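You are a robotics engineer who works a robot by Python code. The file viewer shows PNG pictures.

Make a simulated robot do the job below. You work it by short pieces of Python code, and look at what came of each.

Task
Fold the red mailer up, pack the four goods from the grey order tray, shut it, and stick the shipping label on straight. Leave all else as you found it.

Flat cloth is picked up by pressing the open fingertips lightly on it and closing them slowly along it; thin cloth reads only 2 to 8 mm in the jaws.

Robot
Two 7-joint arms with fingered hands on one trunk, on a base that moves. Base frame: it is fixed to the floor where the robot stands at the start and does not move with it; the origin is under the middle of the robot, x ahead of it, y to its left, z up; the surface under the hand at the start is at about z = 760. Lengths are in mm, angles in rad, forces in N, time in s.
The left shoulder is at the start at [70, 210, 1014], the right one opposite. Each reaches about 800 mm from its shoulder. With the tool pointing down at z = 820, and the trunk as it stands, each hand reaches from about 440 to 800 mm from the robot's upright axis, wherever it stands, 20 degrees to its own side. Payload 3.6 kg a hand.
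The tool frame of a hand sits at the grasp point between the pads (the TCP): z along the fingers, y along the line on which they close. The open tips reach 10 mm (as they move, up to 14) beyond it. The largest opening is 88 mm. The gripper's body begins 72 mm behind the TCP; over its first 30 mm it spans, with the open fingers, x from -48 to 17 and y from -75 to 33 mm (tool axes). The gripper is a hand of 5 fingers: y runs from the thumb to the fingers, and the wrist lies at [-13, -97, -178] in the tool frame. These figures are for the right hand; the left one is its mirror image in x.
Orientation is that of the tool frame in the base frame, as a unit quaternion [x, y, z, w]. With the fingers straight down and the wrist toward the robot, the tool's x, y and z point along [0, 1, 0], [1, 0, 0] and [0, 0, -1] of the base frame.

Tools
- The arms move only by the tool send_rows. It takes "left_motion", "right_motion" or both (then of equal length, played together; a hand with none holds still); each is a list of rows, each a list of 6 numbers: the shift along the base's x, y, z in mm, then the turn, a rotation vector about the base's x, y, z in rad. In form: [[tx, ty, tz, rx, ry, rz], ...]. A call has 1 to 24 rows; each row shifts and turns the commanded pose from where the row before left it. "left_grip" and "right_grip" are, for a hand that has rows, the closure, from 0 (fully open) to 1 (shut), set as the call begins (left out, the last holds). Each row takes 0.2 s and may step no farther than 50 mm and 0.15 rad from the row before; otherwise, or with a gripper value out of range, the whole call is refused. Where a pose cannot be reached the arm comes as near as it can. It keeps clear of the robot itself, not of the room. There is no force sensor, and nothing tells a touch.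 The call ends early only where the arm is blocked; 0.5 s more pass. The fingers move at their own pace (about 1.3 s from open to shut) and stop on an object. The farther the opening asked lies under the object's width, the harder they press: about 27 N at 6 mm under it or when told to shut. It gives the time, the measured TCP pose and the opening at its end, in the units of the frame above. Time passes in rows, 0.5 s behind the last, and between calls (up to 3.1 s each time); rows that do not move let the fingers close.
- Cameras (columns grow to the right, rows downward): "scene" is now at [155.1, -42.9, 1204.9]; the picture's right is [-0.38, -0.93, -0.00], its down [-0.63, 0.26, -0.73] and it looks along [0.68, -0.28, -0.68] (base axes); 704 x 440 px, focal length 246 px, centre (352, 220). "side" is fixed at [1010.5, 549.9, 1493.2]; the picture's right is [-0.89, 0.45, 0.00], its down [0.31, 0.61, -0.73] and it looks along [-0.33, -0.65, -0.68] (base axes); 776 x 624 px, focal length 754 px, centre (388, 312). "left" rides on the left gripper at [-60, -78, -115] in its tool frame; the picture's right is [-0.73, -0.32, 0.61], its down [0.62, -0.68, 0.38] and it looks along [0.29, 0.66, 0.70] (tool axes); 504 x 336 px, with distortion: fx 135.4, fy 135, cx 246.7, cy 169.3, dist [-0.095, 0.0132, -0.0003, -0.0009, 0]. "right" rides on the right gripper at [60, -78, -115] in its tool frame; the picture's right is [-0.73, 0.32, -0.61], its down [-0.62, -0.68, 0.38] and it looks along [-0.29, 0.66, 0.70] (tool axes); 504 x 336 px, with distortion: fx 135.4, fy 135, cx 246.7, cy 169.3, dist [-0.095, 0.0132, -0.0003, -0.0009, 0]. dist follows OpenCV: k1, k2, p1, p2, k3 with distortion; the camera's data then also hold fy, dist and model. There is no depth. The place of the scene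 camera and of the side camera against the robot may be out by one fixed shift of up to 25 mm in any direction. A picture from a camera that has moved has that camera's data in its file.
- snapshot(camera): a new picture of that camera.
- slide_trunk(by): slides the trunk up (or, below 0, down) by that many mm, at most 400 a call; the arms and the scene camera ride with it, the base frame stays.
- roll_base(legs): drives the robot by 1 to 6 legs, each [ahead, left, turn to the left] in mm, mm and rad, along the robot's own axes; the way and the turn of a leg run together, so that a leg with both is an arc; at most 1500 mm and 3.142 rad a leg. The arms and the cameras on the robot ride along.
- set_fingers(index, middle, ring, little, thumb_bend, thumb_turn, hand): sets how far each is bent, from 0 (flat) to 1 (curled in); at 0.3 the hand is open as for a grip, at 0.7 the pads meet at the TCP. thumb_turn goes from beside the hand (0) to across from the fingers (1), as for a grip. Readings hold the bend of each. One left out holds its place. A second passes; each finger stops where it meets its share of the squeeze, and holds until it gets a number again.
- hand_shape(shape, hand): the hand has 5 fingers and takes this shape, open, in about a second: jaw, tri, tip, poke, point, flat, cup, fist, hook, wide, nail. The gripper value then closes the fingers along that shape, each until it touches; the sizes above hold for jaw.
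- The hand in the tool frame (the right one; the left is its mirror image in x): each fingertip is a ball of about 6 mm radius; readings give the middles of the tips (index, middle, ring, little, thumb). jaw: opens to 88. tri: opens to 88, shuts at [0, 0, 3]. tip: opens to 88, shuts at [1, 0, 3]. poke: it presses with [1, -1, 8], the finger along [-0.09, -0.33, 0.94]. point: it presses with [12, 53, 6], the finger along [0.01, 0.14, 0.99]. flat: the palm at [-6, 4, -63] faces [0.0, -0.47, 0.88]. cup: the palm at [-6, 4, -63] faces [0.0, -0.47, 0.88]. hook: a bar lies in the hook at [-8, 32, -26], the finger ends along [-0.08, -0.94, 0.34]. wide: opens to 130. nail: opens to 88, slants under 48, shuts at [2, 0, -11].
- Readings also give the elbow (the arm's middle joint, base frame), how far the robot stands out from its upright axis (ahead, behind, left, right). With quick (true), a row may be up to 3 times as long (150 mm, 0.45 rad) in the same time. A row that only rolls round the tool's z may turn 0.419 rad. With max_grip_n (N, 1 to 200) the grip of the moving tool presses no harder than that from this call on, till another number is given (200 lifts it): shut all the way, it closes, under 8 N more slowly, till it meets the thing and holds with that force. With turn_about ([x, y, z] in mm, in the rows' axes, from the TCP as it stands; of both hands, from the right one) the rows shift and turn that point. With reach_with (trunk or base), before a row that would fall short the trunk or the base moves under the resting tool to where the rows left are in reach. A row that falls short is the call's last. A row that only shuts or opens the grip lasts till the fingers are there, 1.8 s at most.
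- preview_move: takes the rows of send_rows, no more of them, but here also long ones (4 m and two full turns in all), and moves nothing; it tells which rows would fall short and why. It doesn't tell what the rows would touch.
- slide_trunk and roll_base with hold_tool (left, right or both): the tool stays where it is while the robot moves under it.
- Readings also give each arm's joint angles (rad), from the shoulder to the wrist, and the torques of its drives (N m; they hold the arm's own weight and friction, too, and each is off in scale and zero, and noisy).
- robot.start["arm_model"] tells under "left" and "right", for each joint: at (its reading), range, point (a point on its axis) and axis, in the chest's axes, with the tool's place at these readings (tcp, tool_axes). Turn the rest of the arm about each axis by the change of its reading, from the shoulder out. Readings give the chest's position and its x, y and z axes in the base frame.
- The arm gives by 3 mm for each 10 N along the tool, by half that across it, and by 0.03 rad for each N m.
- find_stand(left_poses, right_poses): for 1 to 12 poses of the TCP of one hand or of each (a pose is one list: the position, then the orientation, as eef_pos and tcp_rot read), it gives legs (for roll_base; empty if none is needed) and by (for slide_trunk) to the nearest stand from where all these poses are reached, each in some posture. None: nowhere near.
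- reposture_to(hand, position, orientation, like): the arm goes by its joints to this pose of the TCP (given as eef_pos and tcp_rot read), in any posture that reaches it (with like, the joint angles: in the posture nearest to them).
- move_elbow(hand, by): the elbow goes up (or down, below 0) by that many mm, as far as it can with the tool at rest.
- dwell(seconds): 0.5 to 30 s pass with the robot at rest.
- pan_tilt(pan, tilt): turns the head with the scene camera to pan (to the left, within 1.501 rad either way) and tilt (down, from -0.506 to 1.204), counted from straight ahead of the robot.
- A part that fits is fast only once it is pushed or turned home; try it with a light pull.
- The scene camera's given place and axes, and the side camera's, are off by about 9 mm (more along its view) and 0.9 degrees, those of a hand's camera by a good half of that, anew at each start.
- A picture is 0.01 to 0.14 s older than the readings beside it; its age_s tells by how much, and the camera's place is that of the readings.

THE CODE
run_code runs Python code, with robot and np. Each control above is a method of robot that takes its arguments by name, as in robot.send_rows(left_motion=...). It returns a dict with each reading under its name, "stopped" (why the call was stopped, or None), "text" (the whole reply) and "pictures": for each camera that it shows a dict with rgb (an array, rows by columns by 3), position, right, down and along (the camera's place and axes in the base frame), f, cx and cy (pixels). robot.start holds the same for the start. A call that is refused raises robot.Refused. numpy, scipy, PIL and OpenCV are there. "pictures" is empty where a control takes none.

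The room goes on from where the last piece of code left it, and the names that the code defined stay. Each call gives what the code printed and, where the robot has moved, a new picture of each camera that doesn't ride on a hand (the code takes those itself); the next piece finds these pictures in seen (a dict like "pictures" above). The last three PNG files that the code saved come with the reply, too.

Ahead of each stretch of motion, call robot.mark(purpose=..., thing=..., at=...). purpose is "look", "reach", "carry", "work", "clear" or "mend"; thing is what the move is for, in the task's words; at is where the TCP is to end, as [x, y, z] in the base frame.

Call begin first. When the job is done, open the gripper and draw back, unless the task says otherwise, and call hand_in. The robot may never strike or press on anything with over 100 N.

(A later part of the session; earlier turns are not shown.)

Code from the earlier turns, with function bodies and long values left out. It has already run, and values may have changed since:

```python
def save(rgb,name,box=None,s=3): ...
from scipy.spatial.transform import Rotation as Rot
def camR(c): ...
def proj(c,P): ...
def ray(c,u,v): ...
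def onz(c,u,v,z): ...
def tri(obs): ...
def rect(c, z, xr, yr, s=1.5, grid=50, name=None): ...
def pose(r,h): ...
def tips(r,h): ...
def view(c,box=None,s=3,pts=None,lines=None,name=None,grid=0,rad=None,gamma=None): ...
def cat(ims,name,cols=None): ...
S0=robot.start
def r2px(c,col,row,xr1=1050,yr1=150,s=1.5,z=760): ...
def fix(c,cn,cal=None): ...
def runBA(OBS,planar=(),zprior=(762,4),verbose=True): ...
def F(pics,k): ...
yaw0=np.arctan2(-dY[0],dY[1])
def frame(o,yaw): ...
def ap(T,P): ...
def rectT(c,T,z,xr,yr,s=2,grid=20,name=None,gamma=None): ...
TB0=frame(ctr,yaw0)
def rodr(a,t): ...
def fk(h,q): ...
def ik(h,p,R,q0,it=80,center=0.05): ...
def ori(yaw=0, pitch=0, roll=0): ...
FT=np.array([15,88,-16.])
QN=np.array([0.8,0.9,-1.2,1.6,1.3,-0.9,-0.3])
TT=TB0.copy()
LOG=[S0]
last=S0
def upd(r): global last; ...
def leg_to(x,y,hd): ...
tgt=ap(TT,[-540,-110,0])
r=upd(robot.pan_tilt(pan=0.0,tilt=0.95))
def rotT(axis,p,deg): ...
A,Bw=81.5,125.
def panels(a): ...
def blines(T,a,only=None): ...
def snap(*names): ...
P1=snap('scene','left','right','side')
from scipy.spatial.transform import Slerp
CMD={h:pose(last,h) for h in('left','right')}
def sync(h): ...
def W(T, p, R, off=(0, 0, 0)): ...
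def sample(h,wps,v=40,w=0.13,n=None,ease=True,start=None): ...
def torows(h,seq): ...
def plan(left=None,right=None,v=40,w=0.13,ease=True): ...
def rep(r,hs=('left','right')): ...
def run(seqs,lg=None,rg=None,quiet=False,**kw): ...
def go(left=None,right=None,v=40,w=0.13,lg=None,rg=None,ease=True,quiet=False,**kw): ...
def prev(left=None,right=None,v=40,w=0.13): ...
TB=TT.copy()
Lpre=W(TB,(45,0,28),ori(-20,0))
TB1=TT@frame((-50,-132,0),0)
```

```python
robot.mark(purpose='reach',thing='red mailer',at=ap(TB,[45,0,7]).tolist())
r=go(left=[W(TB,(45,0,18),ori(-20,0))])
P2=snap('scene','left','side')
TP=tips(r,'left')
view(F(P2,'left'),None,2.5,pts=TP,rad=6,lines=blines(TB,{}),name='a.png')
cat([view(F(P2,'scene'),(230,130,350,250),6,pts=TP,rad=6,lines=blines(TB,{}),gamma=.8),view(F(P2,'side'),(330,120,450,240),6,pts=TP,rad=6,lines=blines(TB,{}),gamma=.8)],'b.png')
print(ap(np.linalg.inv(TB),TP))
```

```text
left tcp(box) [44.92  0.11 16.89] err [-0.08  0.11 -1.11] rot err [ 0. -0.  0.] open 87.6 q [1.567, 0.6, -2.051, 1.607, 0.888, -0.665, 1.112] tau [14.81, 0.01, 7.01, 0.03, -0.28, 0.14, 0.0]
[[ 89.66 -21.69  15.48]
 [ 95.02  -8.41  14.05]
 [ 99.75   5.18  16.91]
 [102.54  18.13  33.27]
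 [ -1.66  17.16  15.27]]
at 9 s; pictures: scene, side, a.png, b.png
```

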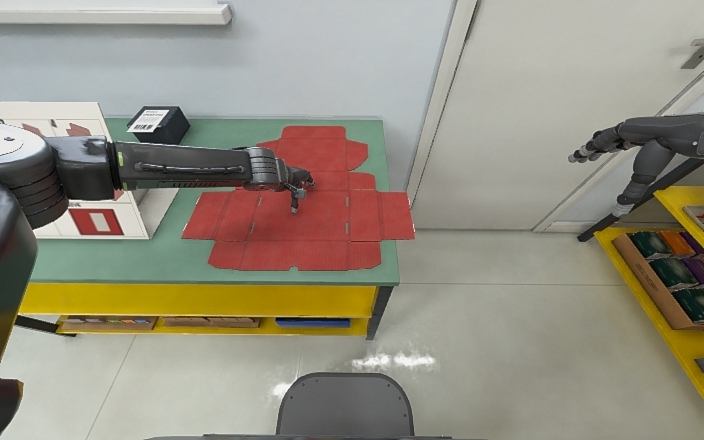

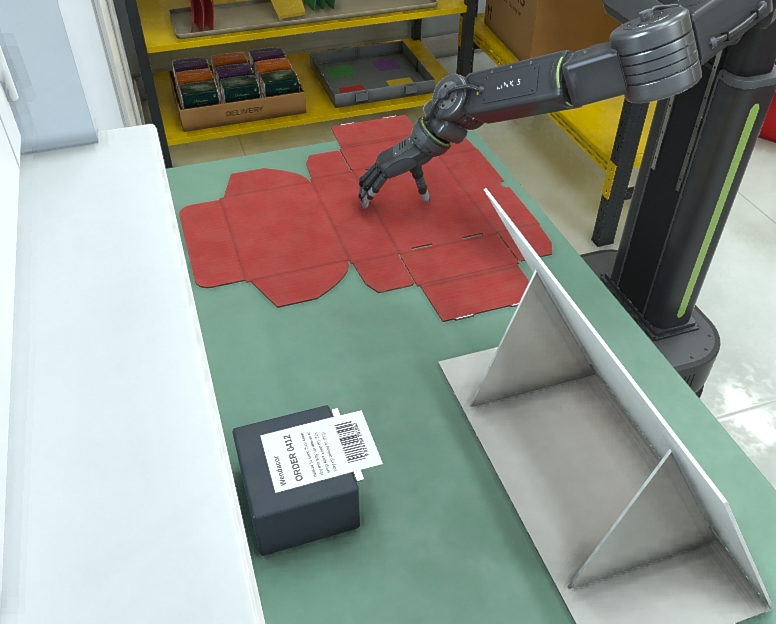

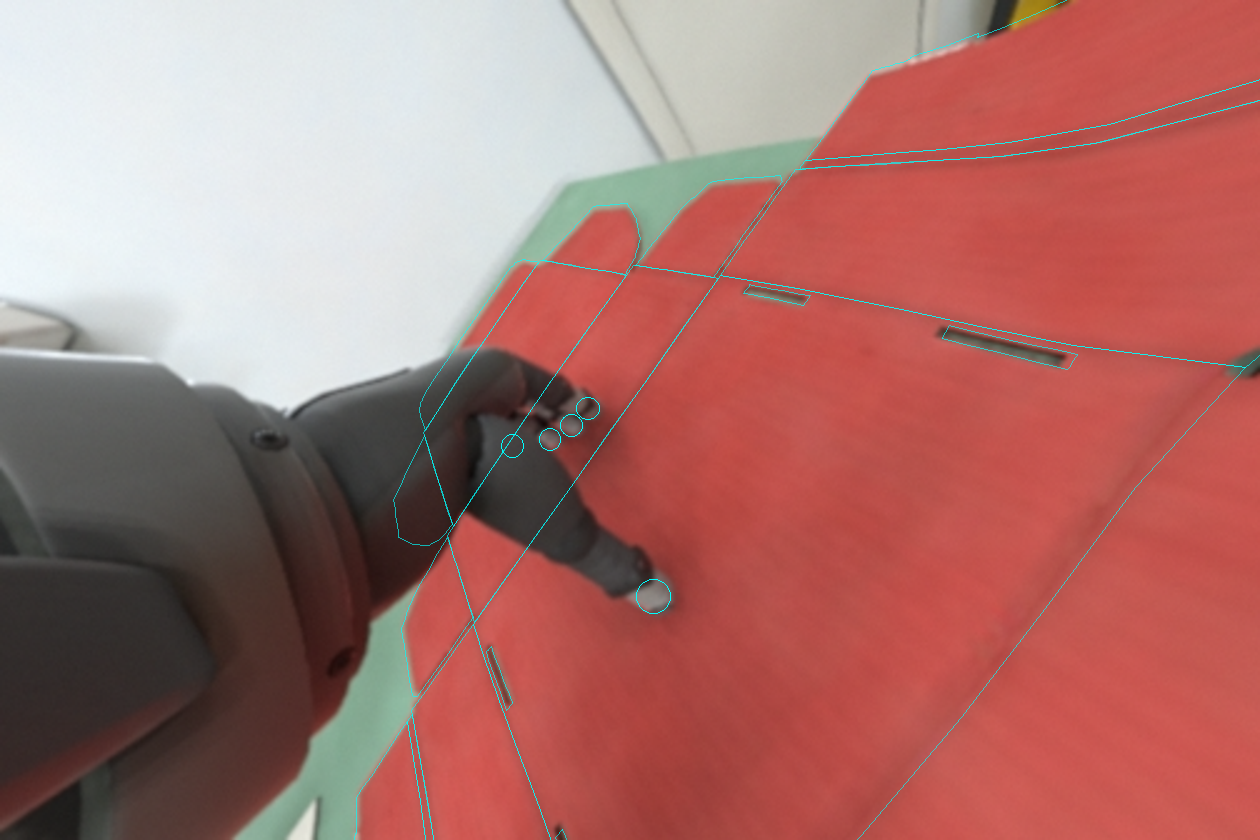

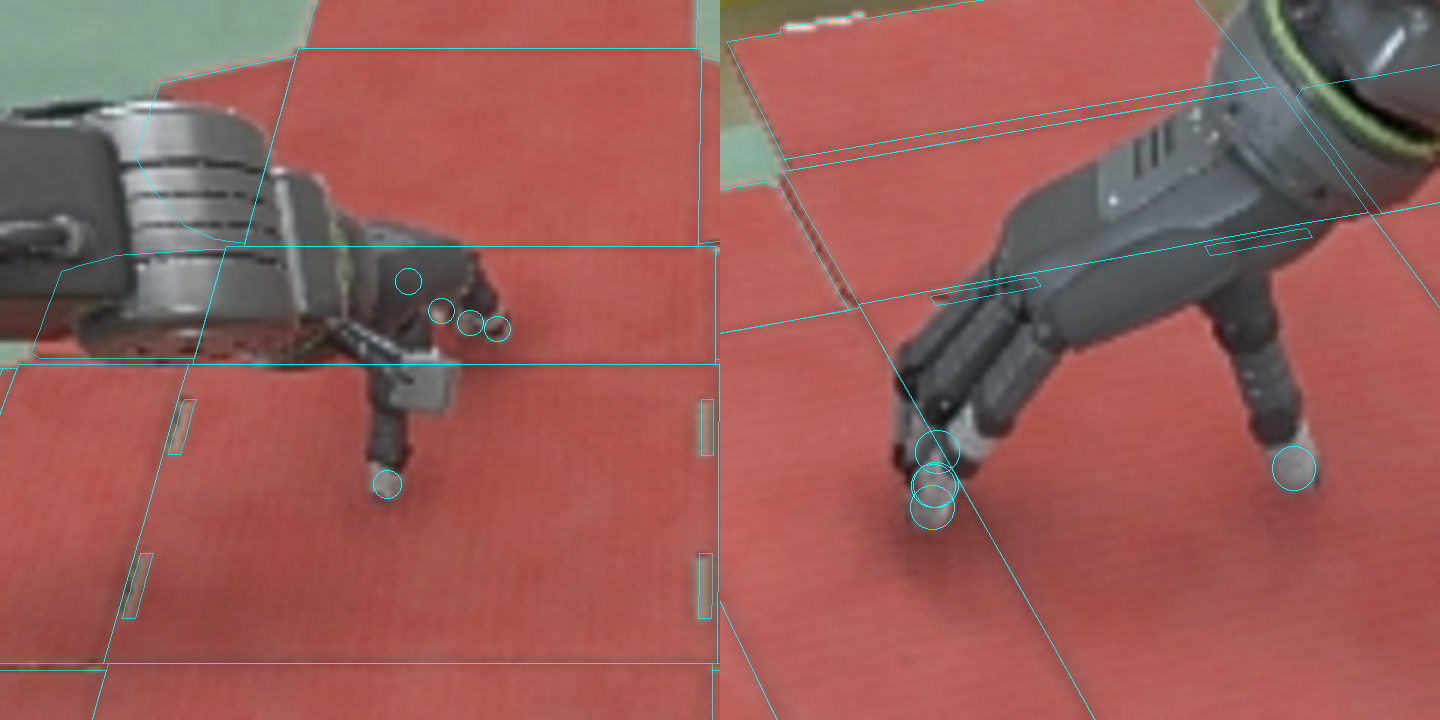

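```python
def tobox(p): return ap(np.linalg.inv(TB),p)
print('elbow',tobox(last['left_elbow']))
def wrench(h,r,r0):
    # rough force on the hand (base axes) from the change of drive torques
    q=np.array(r[h+'_joint angles']); pp,RR,pts,axs=fk(h,q)
    J=np.cross(axs,(pp-pts)/1000)
    dt=np.array(r[h+'_joint torques'])-np.array(r0[h+'_joint torques'])
    f=np.linalg.lstsq(J,-dt,rcond=None)[0]
    return f,dt
r0=last
r=go(left=[W(TB,(45,0,7.5),ori(-20,0))],v=5)
print(wrench('left',r,r0)); print(r['left_bend'],r['left_fingertips']); print(tobox(tips(r,'left')))
```

```text
elbow [-205.17  253.44  332.79]
left tcp(box) [44.84  0.6  11.99] err [-0.16  0.6   4.49] rot err [-0.01 -0.01 -0.  ] open 87.1 q [1.545, 0.597, -2.044, 1.592, 0.86, -0.651, 1.121] tau [11.92, -0.19, 4.36, -0.14, 0.3, -0.06, -0.09]
(array([-0.93,  0.23,  6.73]), array([-2.89, -0.2 , -2.65, -0.17,  0.58, -0.2 , -0.09]))
[0.3, 0.3, 0.3, 0.3, 0.3, 0.97] [[-5.2, 49.5, 1.4], [9.1, 50.0, 2.9], [23.5, 49.8, 0.1], [36.7, 48.0, -16.2], [0.1, -49.6, 1.6]]
[[ 89.56 -21.28  11.21]
 [ 94.96  -8.02   9.74]
 [ 99.68   5.58  12.56]
 [102.32  18.64  28.86]
 [ -1.68  17.73   9.76]]
at 10 s; pictures: scene, side
```

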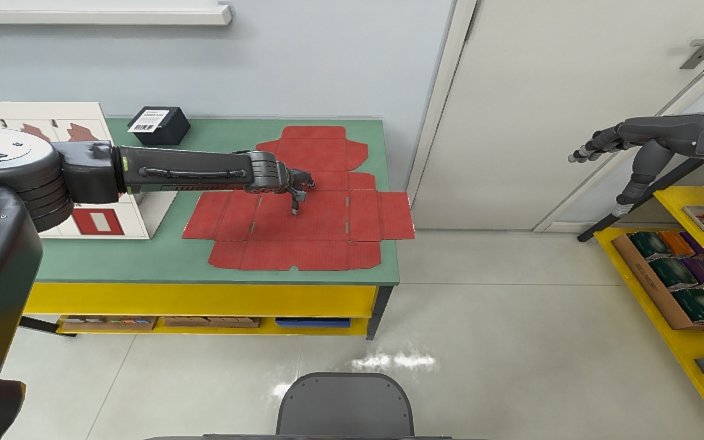

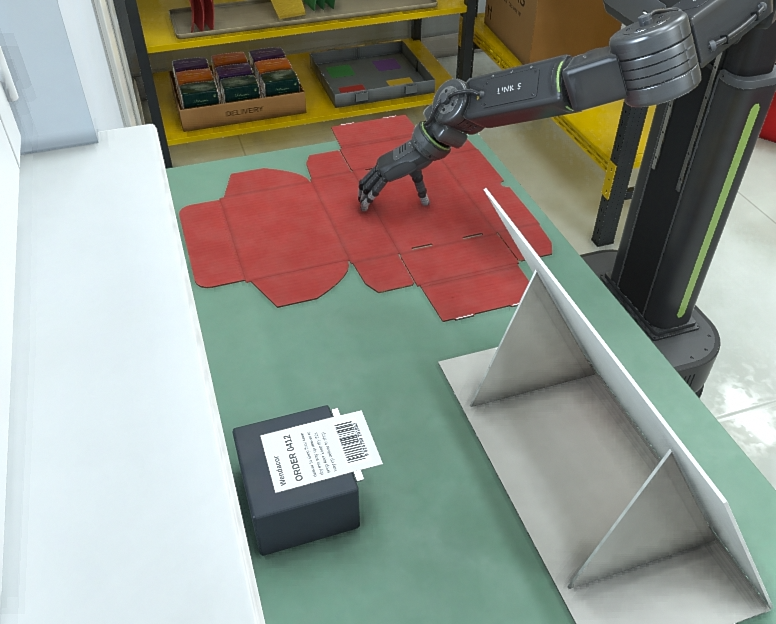

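```python
TB1=TT@frame((-55,-140,0),0)
robot.mark(purpose='work',thing='red mailer',at=ap(TB1,[45,0,12]).tolist())
TB=TB1.copy()
r=go(left=[W(TB,(45,0,7.5),ori(-20,0))],v=22)
print(wrench('left',r,r0))
P3=snap('scene','left','side')
view(F(P3,'left'),None,2.5,lines=blines(TB,{}),name='a.png')
view(F(P3,'scene'),(220,125,500,315),4.5,lines=blines(TB,{}),name='b.png')
view(F(P3,'side'),(150,50,600,300),3,lines=blines(TB,{}),name='c.png')
```

```text
left tcp(box) [44.87  2.26 11.99] err [-0.13  2.26  4.49] rot err [-0.   -0.02  0.  ] open 82.6 q [1.508, 0.298, -1.981, 1.665, 0.728, -0.939, 1.447] tau [9.34, -3.0, 4.37, 1.78, 0.97, 0.64, -0.12]
(array([ 1.91,  5.13, 10.63]), array([-5.47, -3.01, -2.64,  1.75,  1.25,  0.5 , -0.12]))
at 12 s; pictures: scene, side, a.png, b.png, c.png
```

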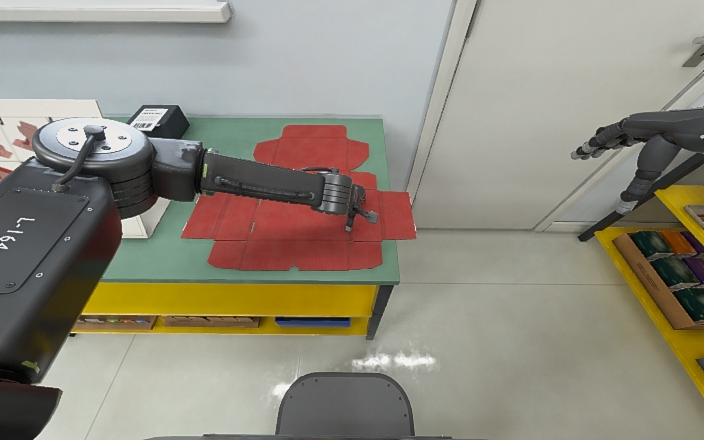

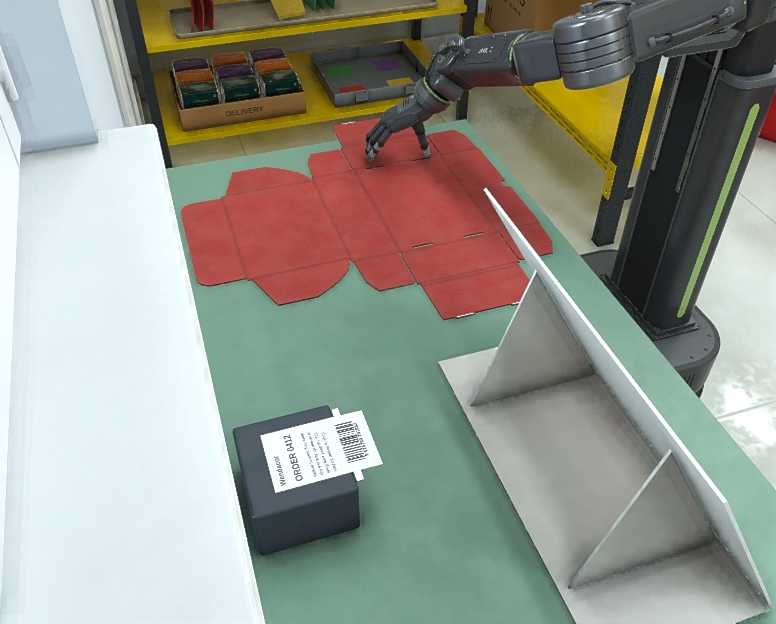

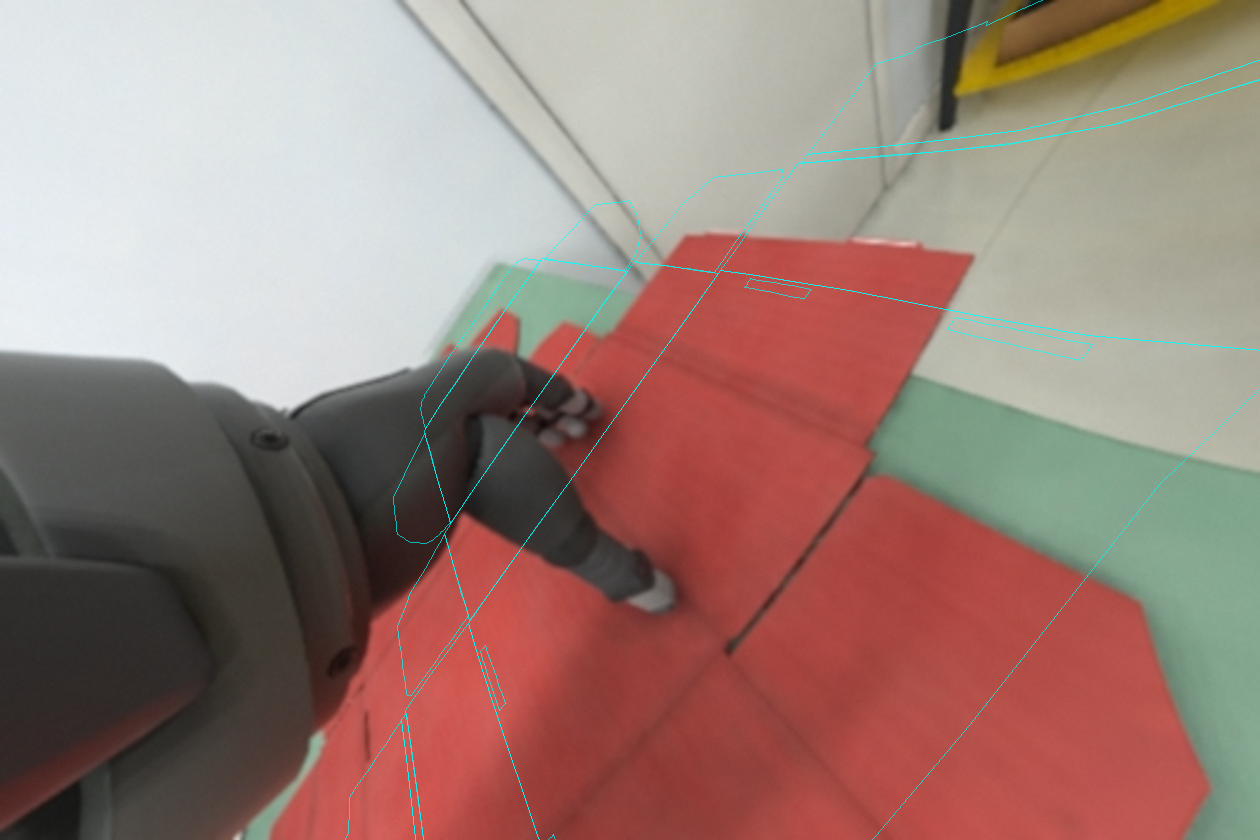

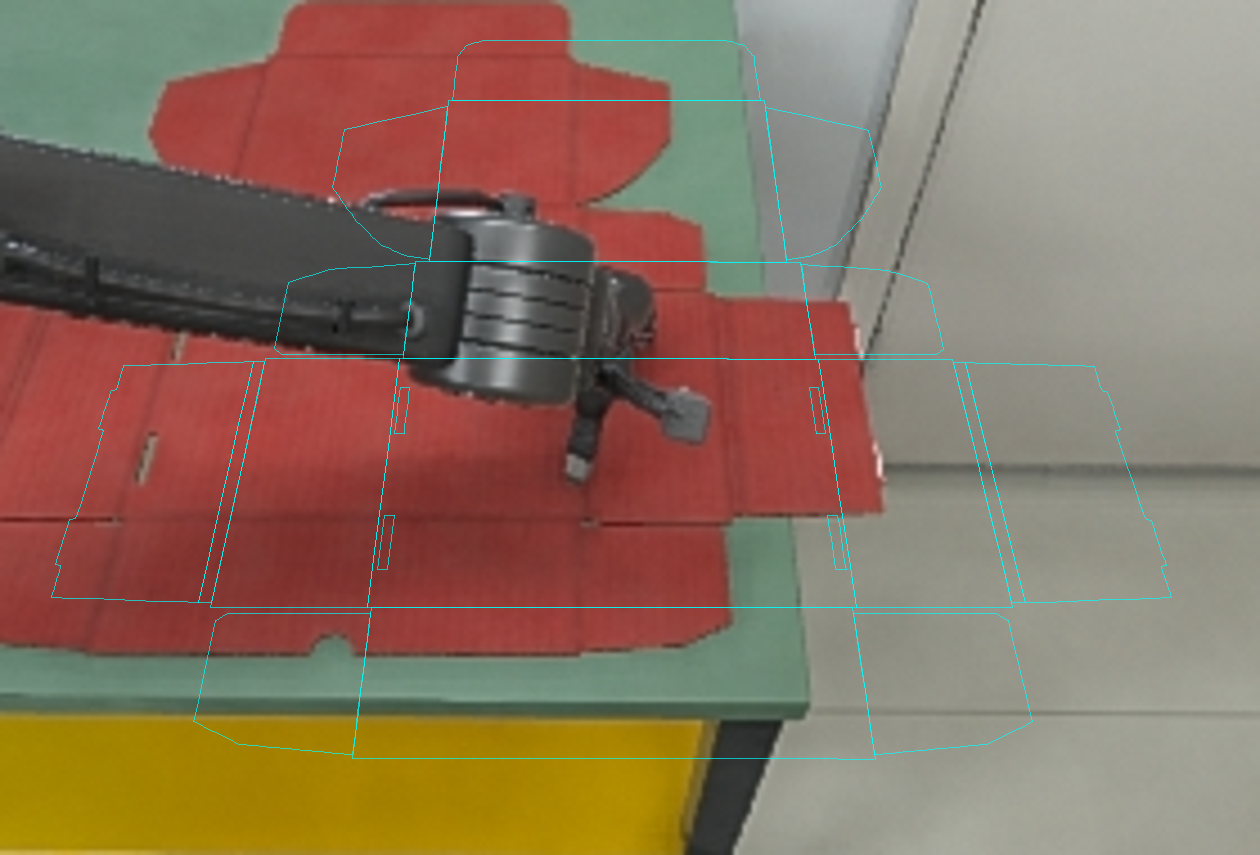

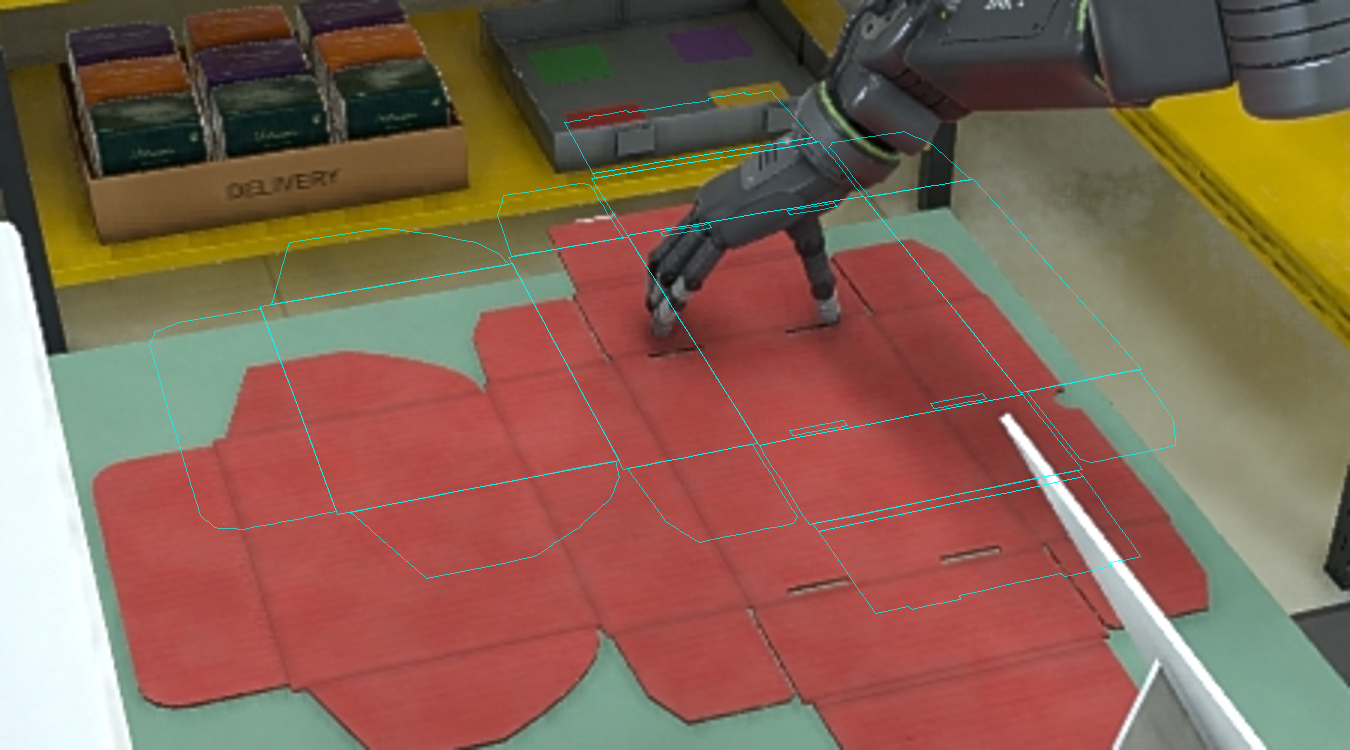

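```python
def chest(r=None):
    r=r or last; T=np.eye(4); T[:3,:3]=np.array(r['chest axes']).T; T[:3,3]=r['chest position']; return T
def ikw(h,pose_,q0=None):
    C=chest(); Ci=np.linalg.inv(C)
    q,ep,er,mg,pts=ik(h,ap(Ci,pose_[0]),Ci[:3,:3]@pose_[1],QN if q0 is None else q0)
    return q,ep,er,mg,ap(C,pts)
def ikp(h,wps,q0=None):
    for x in wps:
        q,ep,er,mg,pts=ikw(h,x,q0); q0=q
        print(f'ep{ep:4.0f} er{er:5.2f} mg{mg:5.2f}',q,'elbow',np.round(tobox(pts[3])),'wrist',np.round(tobox(pts[5])))
TB=TT.copy()
for yw,pt in[(30,85),(45,85),(60,85),(45,75)]:
    print(yw,pt); ikp('right',[W(TT,(-85,-320,0),ori(yw,pt)),W(TT,(-40,-268,0),ori(yw,pt)),W(TT,(-95,-408,0),ori(yw,pt))],np.array([0.3,.9,-.6,1.6,1.5,-.9,-1]))
rectT(F(P3,'side'),TT,0,(-220,460),(-330,330),2,name='a.png')
print(last['left_bend'],last['left_fingertips'])
```

```text
30 85
ep   0 er 0.00 mg 0.17 [-0.11 -0.06  0.42  1.4   2.32 -1.25 -2.18] elbow [-485. -313.   33.] wrist [-239. -424.  -81.]
ep   0 er 0.00 mg 0.23 [-0.01 -0.13  0.35  1.31  2.26 -1.18 -2.27] elbow [-451. -291.   35.] wrist [-194. -372.  -81.]
ep   0 er 0.00 mg 0.05 [-0.07  0.09  0.54  1.27  2.37 -1.37 -2.09] elbow [-472. -362.   35.] wrist [-249. -512.  -81.]
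45 85
ep   0 er 0.00 mg 0.03 [-0.03  0.13  0.29  1.25  2.39 -1.39 -2.08] elbow [-459. -367.   37.] wrist [-207. -460.  -81.]
ep   0 er 0.00 mg 0.09 [ 0.09  0.04  0.24  1.15  2.31 -1.33 -2.14] elbow [-421. -341.   38.] wrist [-162. -408.  -81.]
ep  14 er 0.07 mg 0.00 [-0.02  0.54 -0.07  1.07  2.86 -1.41 -2.28] elbow [-455. -476.   75.] wrist [-218. -548.  -81.]
60 85
ep   9 er 0.03 mg 0.00 [ 0.08  0.52 -0.26  1.11  2.86 -1.41 -2.22] elbow [-429. -468.   74.] wrist [-178. -493.  -74.]
ep   0 er 0.00 mg 0.00 [ 0.28  0.37 -0.34  0.91  2.8  -1.41 -2.24] elbow [-372. -425.   70.] wrist [-122. -435.  -81.]
ep  64 er 0.38 mg 0.00 [ 0.03  0.81 -0.42  1.1   2.86 -1.41 -2.31] elbow [-446. -536.  122.] wrist [-216. -583.  -52.]
45 75
ep   0 er 0.00 mg 0.18 [-0.1   0.15  0.29  1.42  2.24 -1.23 -1.95] elbow [-479. -375.   37.] wrist [-215. -468.  -48.]
ep   0 er 0.00 mg 0.26 [ 0.02  0.07  0.21  1.35  2.16 -1.15 -1.98] elbow [-443. -349.   36.] wrist [-170. -416.  -48.]
ep   0 er 0.00 mg 0.04 [-0.06  0.31  0.37  1.25  2.36 -1.37 -1.93] elbow [-468. -425.   51.] wrist [-225. -556.  -48.]
[0.3, 0.31, 0.3, 0.3, 0.34, 0.97] [[-5.2, 49.5, 1.4], [8.7, 47.5, 3.9], [23.5, 49.8, 0.1], [36.7, 48.0, -16.2], [0.1, -49.6, 1.6]]
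at 12 s; pictures: a.png
```

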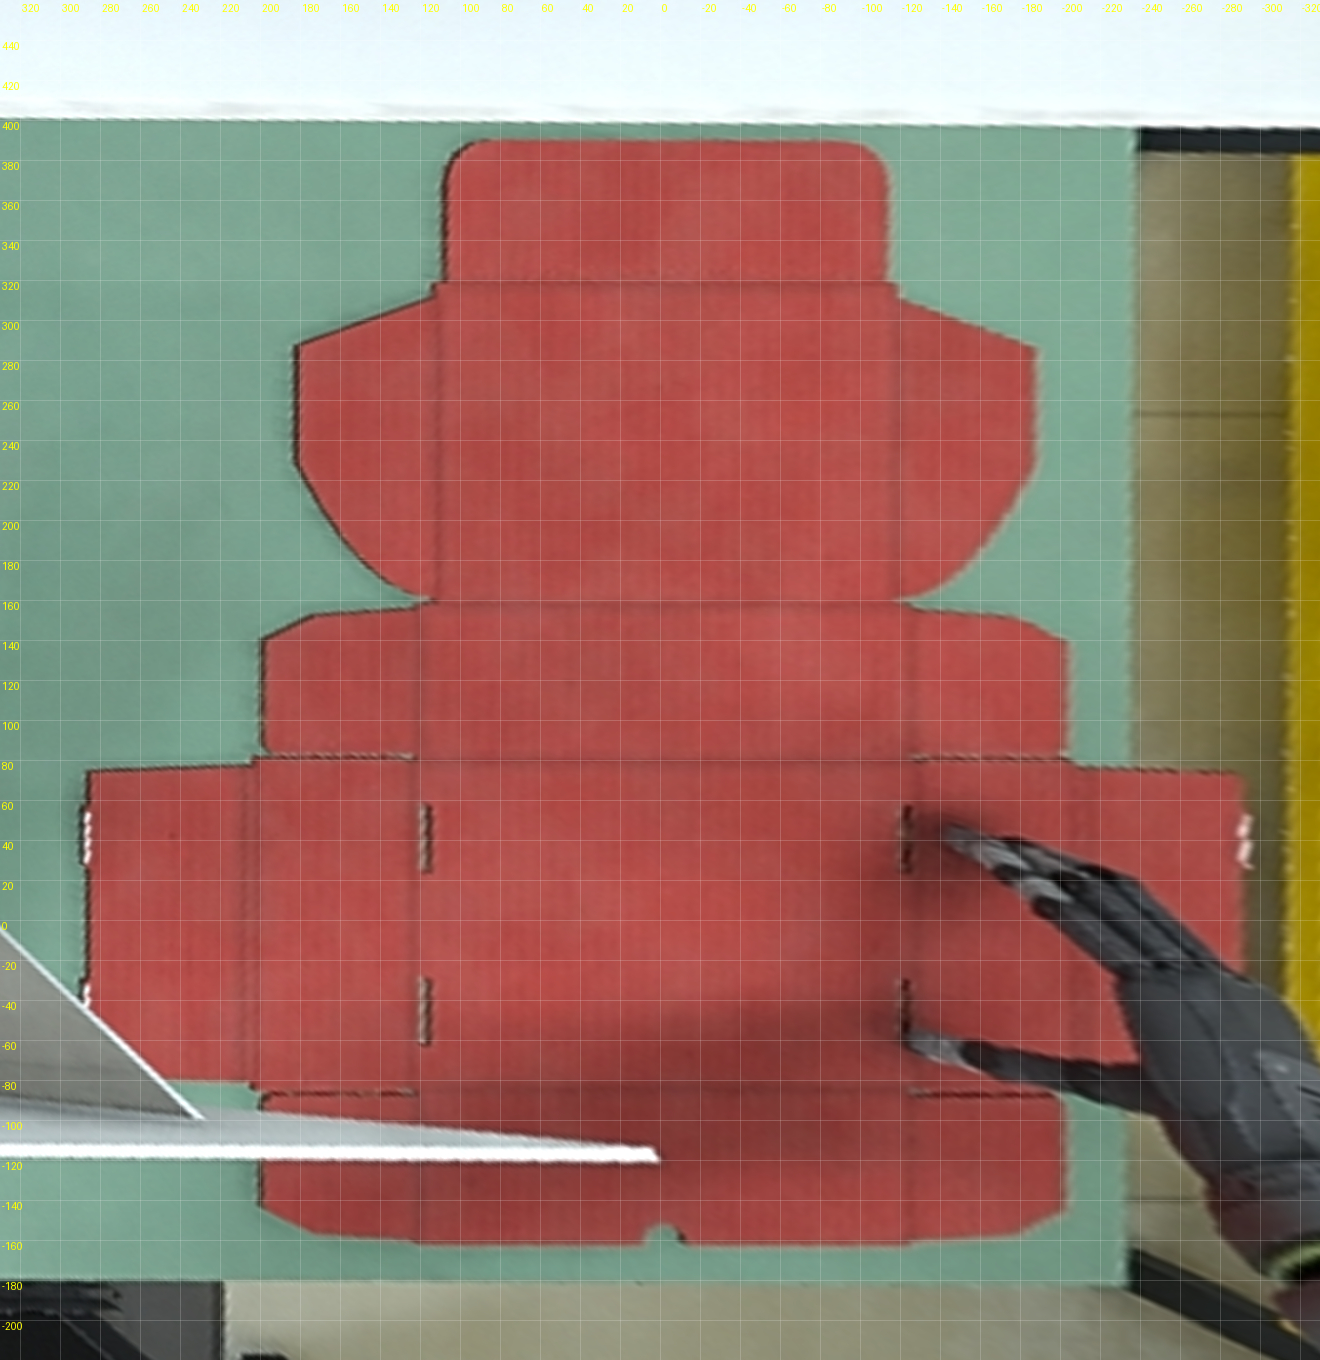

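```python
Rp=ori(30,84)
wp=[W(TT,(-150,-370,70),ori(20,55)),W(TT,(-110,-302,6),Rp),W(TT,(-44,-262,1),Rp)]
prev(right=wp+[W(TT,(-44-52.5,-262-137,1),Rp)])
seq=sample('right',wp)
q=np.array(last['right_joint angles'])
ikp('right',seq,q)
```

```text
19 rows: right hand would fall short: row 3, 4, 5, 6, 7, 8, 9, 19 (row 3: joint 4 at its end (1 is at the shoulder); short by 14.0 mm and 0.052 rad; another posture of the arm reaches the last pose; with reach_with the robot looks for a place from which the rows are in reach)
right fingertips at the last pose, as now bent (base frame): [[315.0, -765.0, 810.0], [321.0, -778.0, 811.0], [323.0, -792.0, 812.0], [313.0, -810.0, 811.0], [306.0, -774.0, 712.0]]
ep   0 er 0.00 mg 0.16 [ 0.57  2.   -0.39  2.35  1.55 -0.89  0.71] elbow [-521. -603.  455.] wrist [-259. -473.  438.]
ep   0 er 0.00 mg 0.05 [ 0.77  1.96 -0.68  2.46  1.29 -0.76  0.83] elbow [-532. -611.  428.] wrist [-278. -470.  397.]
ep   4 er 0.01 mg 0.00 [ 0.89  1.95 -0.95  2.51  0.97 -0.6   0.97] elbow [-539. -614.  411.] wrist [-290. -471.  355.]
ep  12 er 0.02 mg 0.00 [ 0.92  1.92 -1.19  2.51  0.48 -0.44  1.26] elbow [-537. -617.  398.] wrist [-297. -476.  308.]
ep  11 er 0.02 mg 0.00 [ 1.01  1.87 -1.48  2.51 -0.24 -0.42  1.76] elbow [-532. -621.  377.] wrist [-310. -472.  257.]
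ep   0 er 0.00 mg 0.00 [ 0.85  1.8  -1.56  2.51 -0.82 -0.6   2.16] elbow [-511. -625.  369.] wrist [-327. -459.  213.]
ep   0 er 0.00 mg 0.09 [ 0.51  1.69 -1.4   2.42 -1.19 -0.79  2.37] elbow [-479. -628.  349.] wrist [-333. -455.  163.]
ep   0 er 0.00 mg 0.22 [ 0.2   1.55 -1.21  2.3  -1.44 -0.92  2.46] elbow [-463. -627.  311.] wrist [-335. -452.  113.]
ep   0 er 0.00 mg 0.36 [ 0.04  1.4  -1.07  2.16 -1.66 -0.96  2.54] elbow [-462. -618.  264.] wrist [-328. -446.   69.]
ep   0 er 0.00 mg 0.36 [ 0.12  1.26 -1.14  2.01 -1.83 -1.02  2.65] elbow [-453. -605.  224.] wrist [-314. -437.   29.]
ep   0 er 0.00 mg 0.27 [ 0.23  1.13 -1.27  1.84 -1.95 -1.14  2.74] elbow [-435. -587.  192.] wrist [-297. -426.  -11.]
ep   0 er 0.00 mg 0.15 [ 0.29  0.99 -1.32  1.65 -2.07 -1.26  2.83] elbow [-417. -562.  160.] wrist [-278. -414.  -51.]
ep   0 er 0.00 mg 0.10 [ 0.36  0.87 -1.36  1.5  -2.11 -1.31  2.88] elbow [-396. -538.  138.] wrist [-251. -397.  -73.]
ep   0 er 0.00 mg 0.11 [ 0.46  0.79 -1.41  1.41 -2.06 -1.29  2.89] elbow [-370. -518.  130.] wrist [-217. -377.  -75.]
ep   0 er 0.00 mg 0.10 [ 0.5   0.74 -1.43  1.35 -2.04 -1.28  2.9 ] elbow [-356. -507.  127.] wrist [-200. -366.  -77.]
at 12 s; pictures: scene, side
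```

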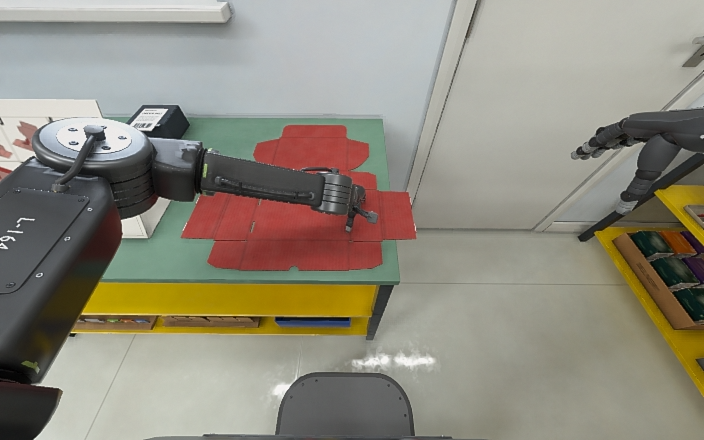

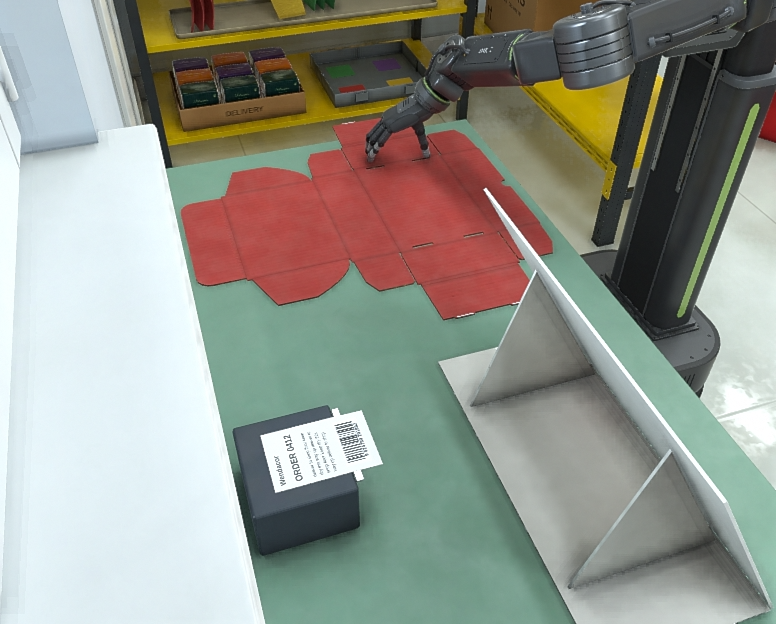

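```python
Rp=ori(30,82)
pre=W(TT,(-112,-303,3),Rp)
qs,ep,er,mg,pts=ikw('right',pre,np.array([0.0,.2,.2,1.4,2.2,-1.2,-2.1])); print(qs,ep,mg)
q=np.array(last['right_joint angles']); C=chest()
for t in np.linspace(0,1,9):
    p,R,pts,_=fk('right',q+(qs-q)*t); print(np.round(tobox(ap(C,p))),'thumb',np.round(tobox(ap(C,p+R@[0,-50,1]))),'fing',np.round(tobox(ap(C,p+R@[0,50,1]))),'elbow',np.round(tobox(ap(C,pts[3]))))
for wp in ([W(TT,(-125,-470,120),ori(15,20)),W(TT,(-115,-400,30),ori(25,60)),pre,W(TT,(-44,-262,1),Rp)],):
    prev(right=wp+[W(TT,(-44-52.5,-262-137,1),Rp)])
```

```text
[-0.24 -0.09  0.38  1.56  2.29 -1.18 -2.16] 3.126388037344441e-13 0.23869365619337835
[-156. -462.  281.] thumb [-206. -462.  280.] fing [-106. -462.  280.] elbow [-523. -571.  514.]
[-131. -432.  255.] thumb [-179. -447.  253.] fing [ -84. -417.  255.] elbow [-484. -610.  445.]
[-112. -405.  230.] thumb [-153. -432.  222.] fing [ -70. -378.  236.] elbow [-455. -627.  364.]
[ -96. -383.  204.] thumb [-130. -416.  187.] fing [ -62. -350.  219.] elbow [-439. -619.  278.]
[ -85. -366.  175.] thumb [-111. -398.  147.] fing [ -59. -333.  202.] elbow [-437. -589.  195.]
[ -79. -352.  141.] thumb [ -97. -379.  103.] fing [ -60. -324.  177.] elbow [-449. -537.  124.]
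[ -79. -340.  100.] thumb [ -92. -358.   55.] fing [ -66. -319.  144.] elbow [-470. -469.   71.]
[ -90. -324.   53.] thumb [ -98. -334.    5.] fing [ -81. -313.  101.] elbow [-496. -389.   41.]
[-112. -303.    3.] thumb [-117. -306.  -47.] fing [-105. -299.   52.] elbow [-522. -303.   36.]
20 rows: right hand would fall short: row 19, 20 (row 19: joint 6, 7 at its end (1 is at the shoulder); short by 21.0 mm and 0.0 rad; another posture of the arm reaches the last pose; with reach_with the robot looks for a place from which the rows are in reach)
right fingertips at the last pose, as now bent (base frame): [[316.0, -764.0, 811.0], [323.0, -776.0, 811.0], [325.0, -791.0, 812.0], [315.0, -809.0, 812.0], [305.0, -774.0, 713.0]]
at 12 s; pictures: scene, side
```

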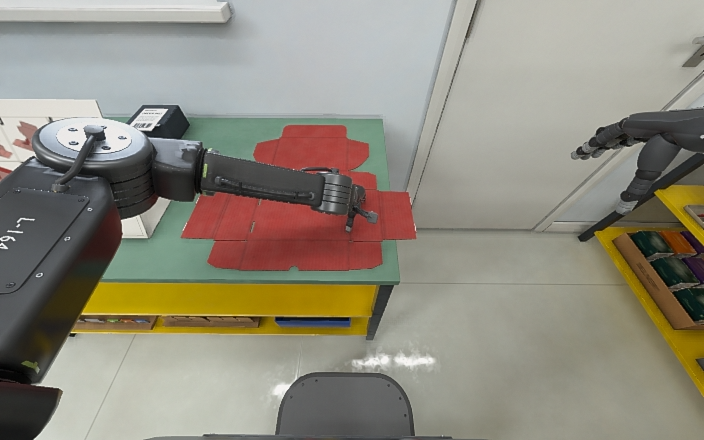

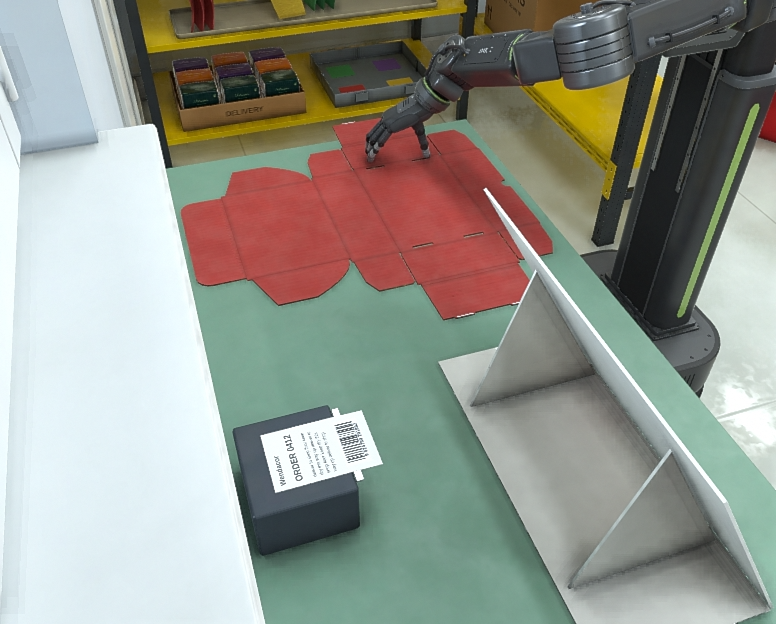

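```python
TB=TT@frame((-2.5,-2.7,0),0)
def repost(h,pz,like):
    r=upd(robot.reposture_to(hand=h,position=[float(x) for x in pz[0]],orientation=[float(x) for x in Rot.from_matrix(pz[1]).as_quat()],like=[float(x) for x in like]))
    CMD[h]=pz; rep(r,[h]); return r
robot.mark(purpose='mend',thing='red mailer',at=ap(TT,[-44,-262,1]).tolist())
pre=W(TT,(-115,-305,2),Rp)
r=repost('right',pre,qs)
rep(r,['left'])
prev(right=[W(TT,(-44,-262,1),Rp),W(TT,(-44-52.5,-262-137,1),Rp)])
P4=snap('scene','right','side')
TP=tips(r,'right')
view(F(P4,'right'),None,2.5,pts=TP,rad=6,lines=blines(TB,{}),name='a.png')
```

```text
Traceback (most recent call last):
  File "code19", line 8, in <module>
    r=repost('right',pre,qs)
  File "code19", line 4, in repost
    r=upd(robot.reposture_to(hand=h,position=[float(x) for x in pz[0]],orientation=[float(x) for x in Rot.from_matrix(pz[1]).as_quat()],like=[float(x) for x in like]))
          ~~~~~~~~~~~~~~~~~~^^^^^^^^^^^^^^^^^^^^^^^^^^^^^^^^^^^^^^^^^^^^^^^^^^^^^^^^^^^^^^^^^^^^^^^^^^^^^^^^^^^^^^^^^^^^^^^^^^^^^^^^^^^^^^^^^^^^^^^^^^^^^^^^^^^^^^^^^^
Refused: it found no way there; nothing moved
at 12 s; pictures: scene, side
```

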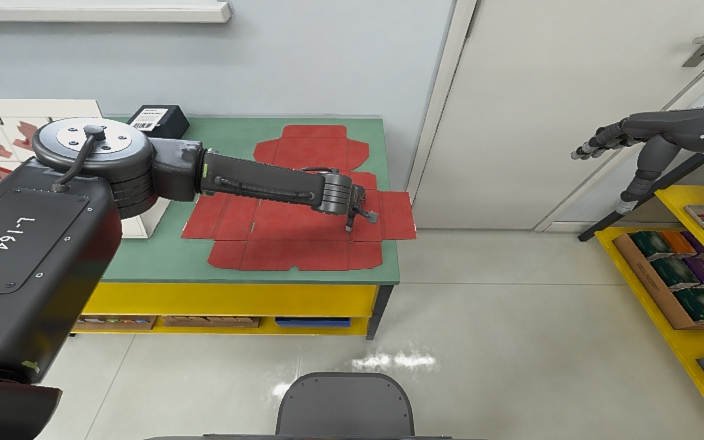

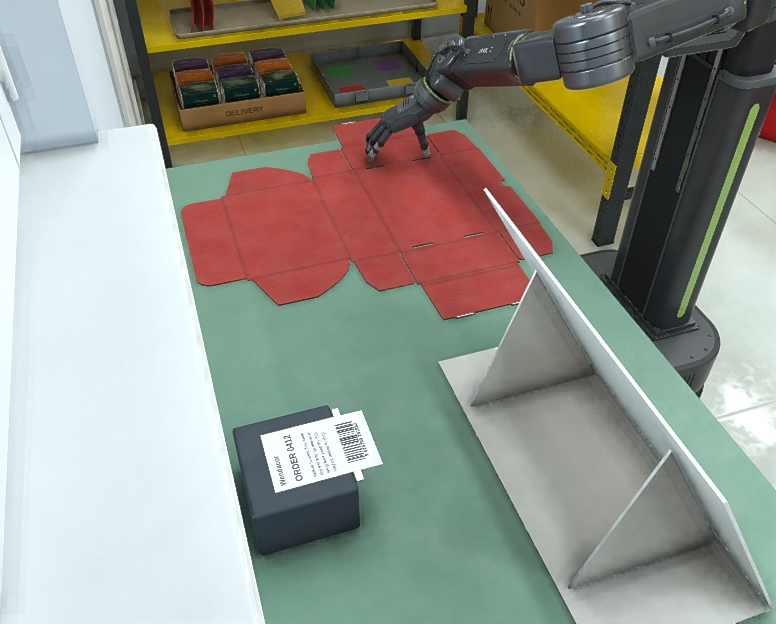

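```python
def prevq(left=None,right=None,v=40,w=0.13):
    seqs=plan(left,right,v,w); n=len(next(iter(seqs.values())))
    idx=np.unique(np.linspace(0,n-1,min(n,24)).round().astype(int))
    r=robot.preview_move(**{h+'_motion':torows(h,[s[i] for i in idx]) for h,s in seqs.items()})
    return f'{n} rows: '+r['text'].split('\n')[0][:200]
for yw,pt,ro in[(30,76,0),(20,82,0),(20,76,0),(25,78,0),(10,82,0),(30,72,0)]:
    Rp=ori(yw,pt,ro)
    wp=[W(TT,(-125,-470,120),ori(10,20)),W(TT,(-120,-390,30),ori(yw,60)),W(TT,(-115,-305,2),Rp),W(TT,(-44,-262,1),Rp),W(TT,(-44-52.5,-262-137,1),Rp)]
    print(yw,pt,prevq(right=wp))
    print('   then front wall',prevq(right=wp+[W(TT,(-200,-430,0),Rp),W(TB1,(-200,-150,-14),ori(35,20),FT),W(TB1,(-145,-40,-14),ori(35,10),FT),W(TB1,(-50,-40,55),ori(35,-10),FT)]))
```

```text
30 76 20 rows: right hand would fall short: row 20 (row 20: joint 6, 7 at its end (1 is at the shoulder); short by 9.0 mm and 0.0 rad; another posture of the arm reaches the last pose; with reach_with the robot look
   then front wall 36 rows: right hand would fall short: row 13, 14 (row 13: joint 6, 7 at its end (1 is at the shoulder); short by 10.0 mm and 0.0 rad; another posture of the arm reaches the last pose; with reach_with the robot
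20 82 20 rows: every row is in reach
   then front wall 37 rows: every row is in reach
20 76 19 rows: every row is in reach
   then front wall 36 rows: every row is in reach
25 78 19 rows: every row is in reach
   then front wall 36 rows: every row is in reach
10 82 20 rows: every row is in reach
   then front wall 38 rows: every row is in reach
30 72 20 rows: every row is in reach
   then front wall 36 rows: every row is in reach
at 12 s; pictures: scene, side
```

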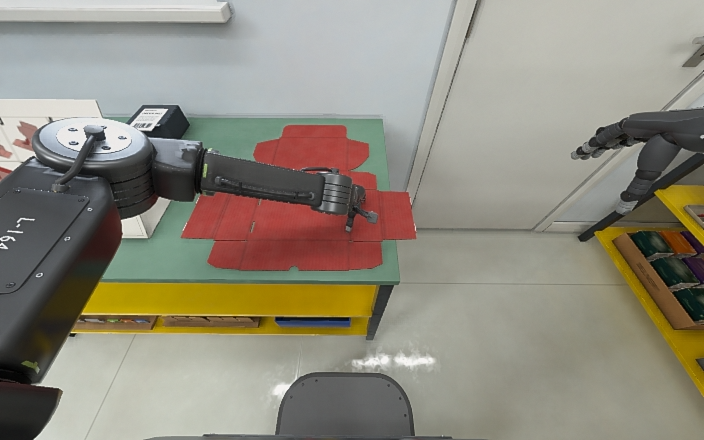

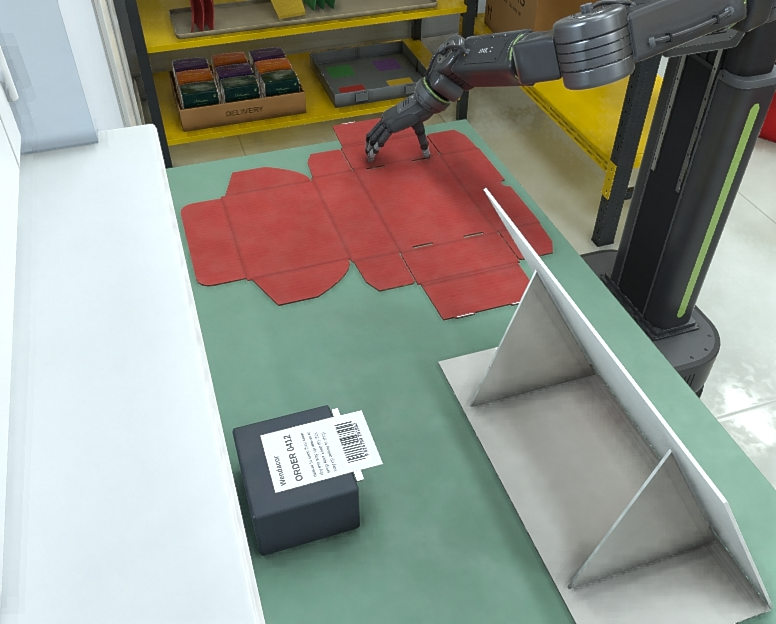

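```python
Rp=ori(25,78)
robot.mark(purpose='mend',thing='red mailer',at=ap(TT,[-50,-265,1]).tolist())
r=go(right=[W(TT,(-125,-470,120),ori(10,20)),W(TT,(-125,-390,30),ori(25,60)),W(TT,(-115,-305,2),Rp),W(TT,(-50,-265,1),Rp)],
     left=[W(TB1,(45,0,30),ori(-20,0))])
P4=snap('scene','right','side','left')
TP=tips(r,'right')
view(F(P4,'right'),None,2.5,pts=TP,rad=6,lines=blines(TB,{}),name='a.png')
view(F(P4,'left'),None,2.5,pts=TP,rad=6,lines=blines(TB,{}),name='b.png')
```

```text
left tcp(box) [  -8.98 -136.16   29.79] err [-1.48  1.14 -0.21] rot err [-0.  0. -0.] open 82.6 q [1.543, 0.312, -1.963, 1.691, 0.787, -0.953, 1.412] tau [15.61, 0.05, 7.05, 0.48, -0.27, -0.06, -0.04]
right tcp(box) [ -50.89 -260.6     1.49] err [-3.39  1.7   0.49] rot err [ 0. -0. -0.] open 87.5 q [0.534, 0.812, -1.532, 1.525, -1.852, -1.237, 2.69] tau [7.3, 6.24, 3.12, 1.99, -0.29, -0.59, 0.06]
at 17 s; pictures: scene, side, a.png, b.png
```

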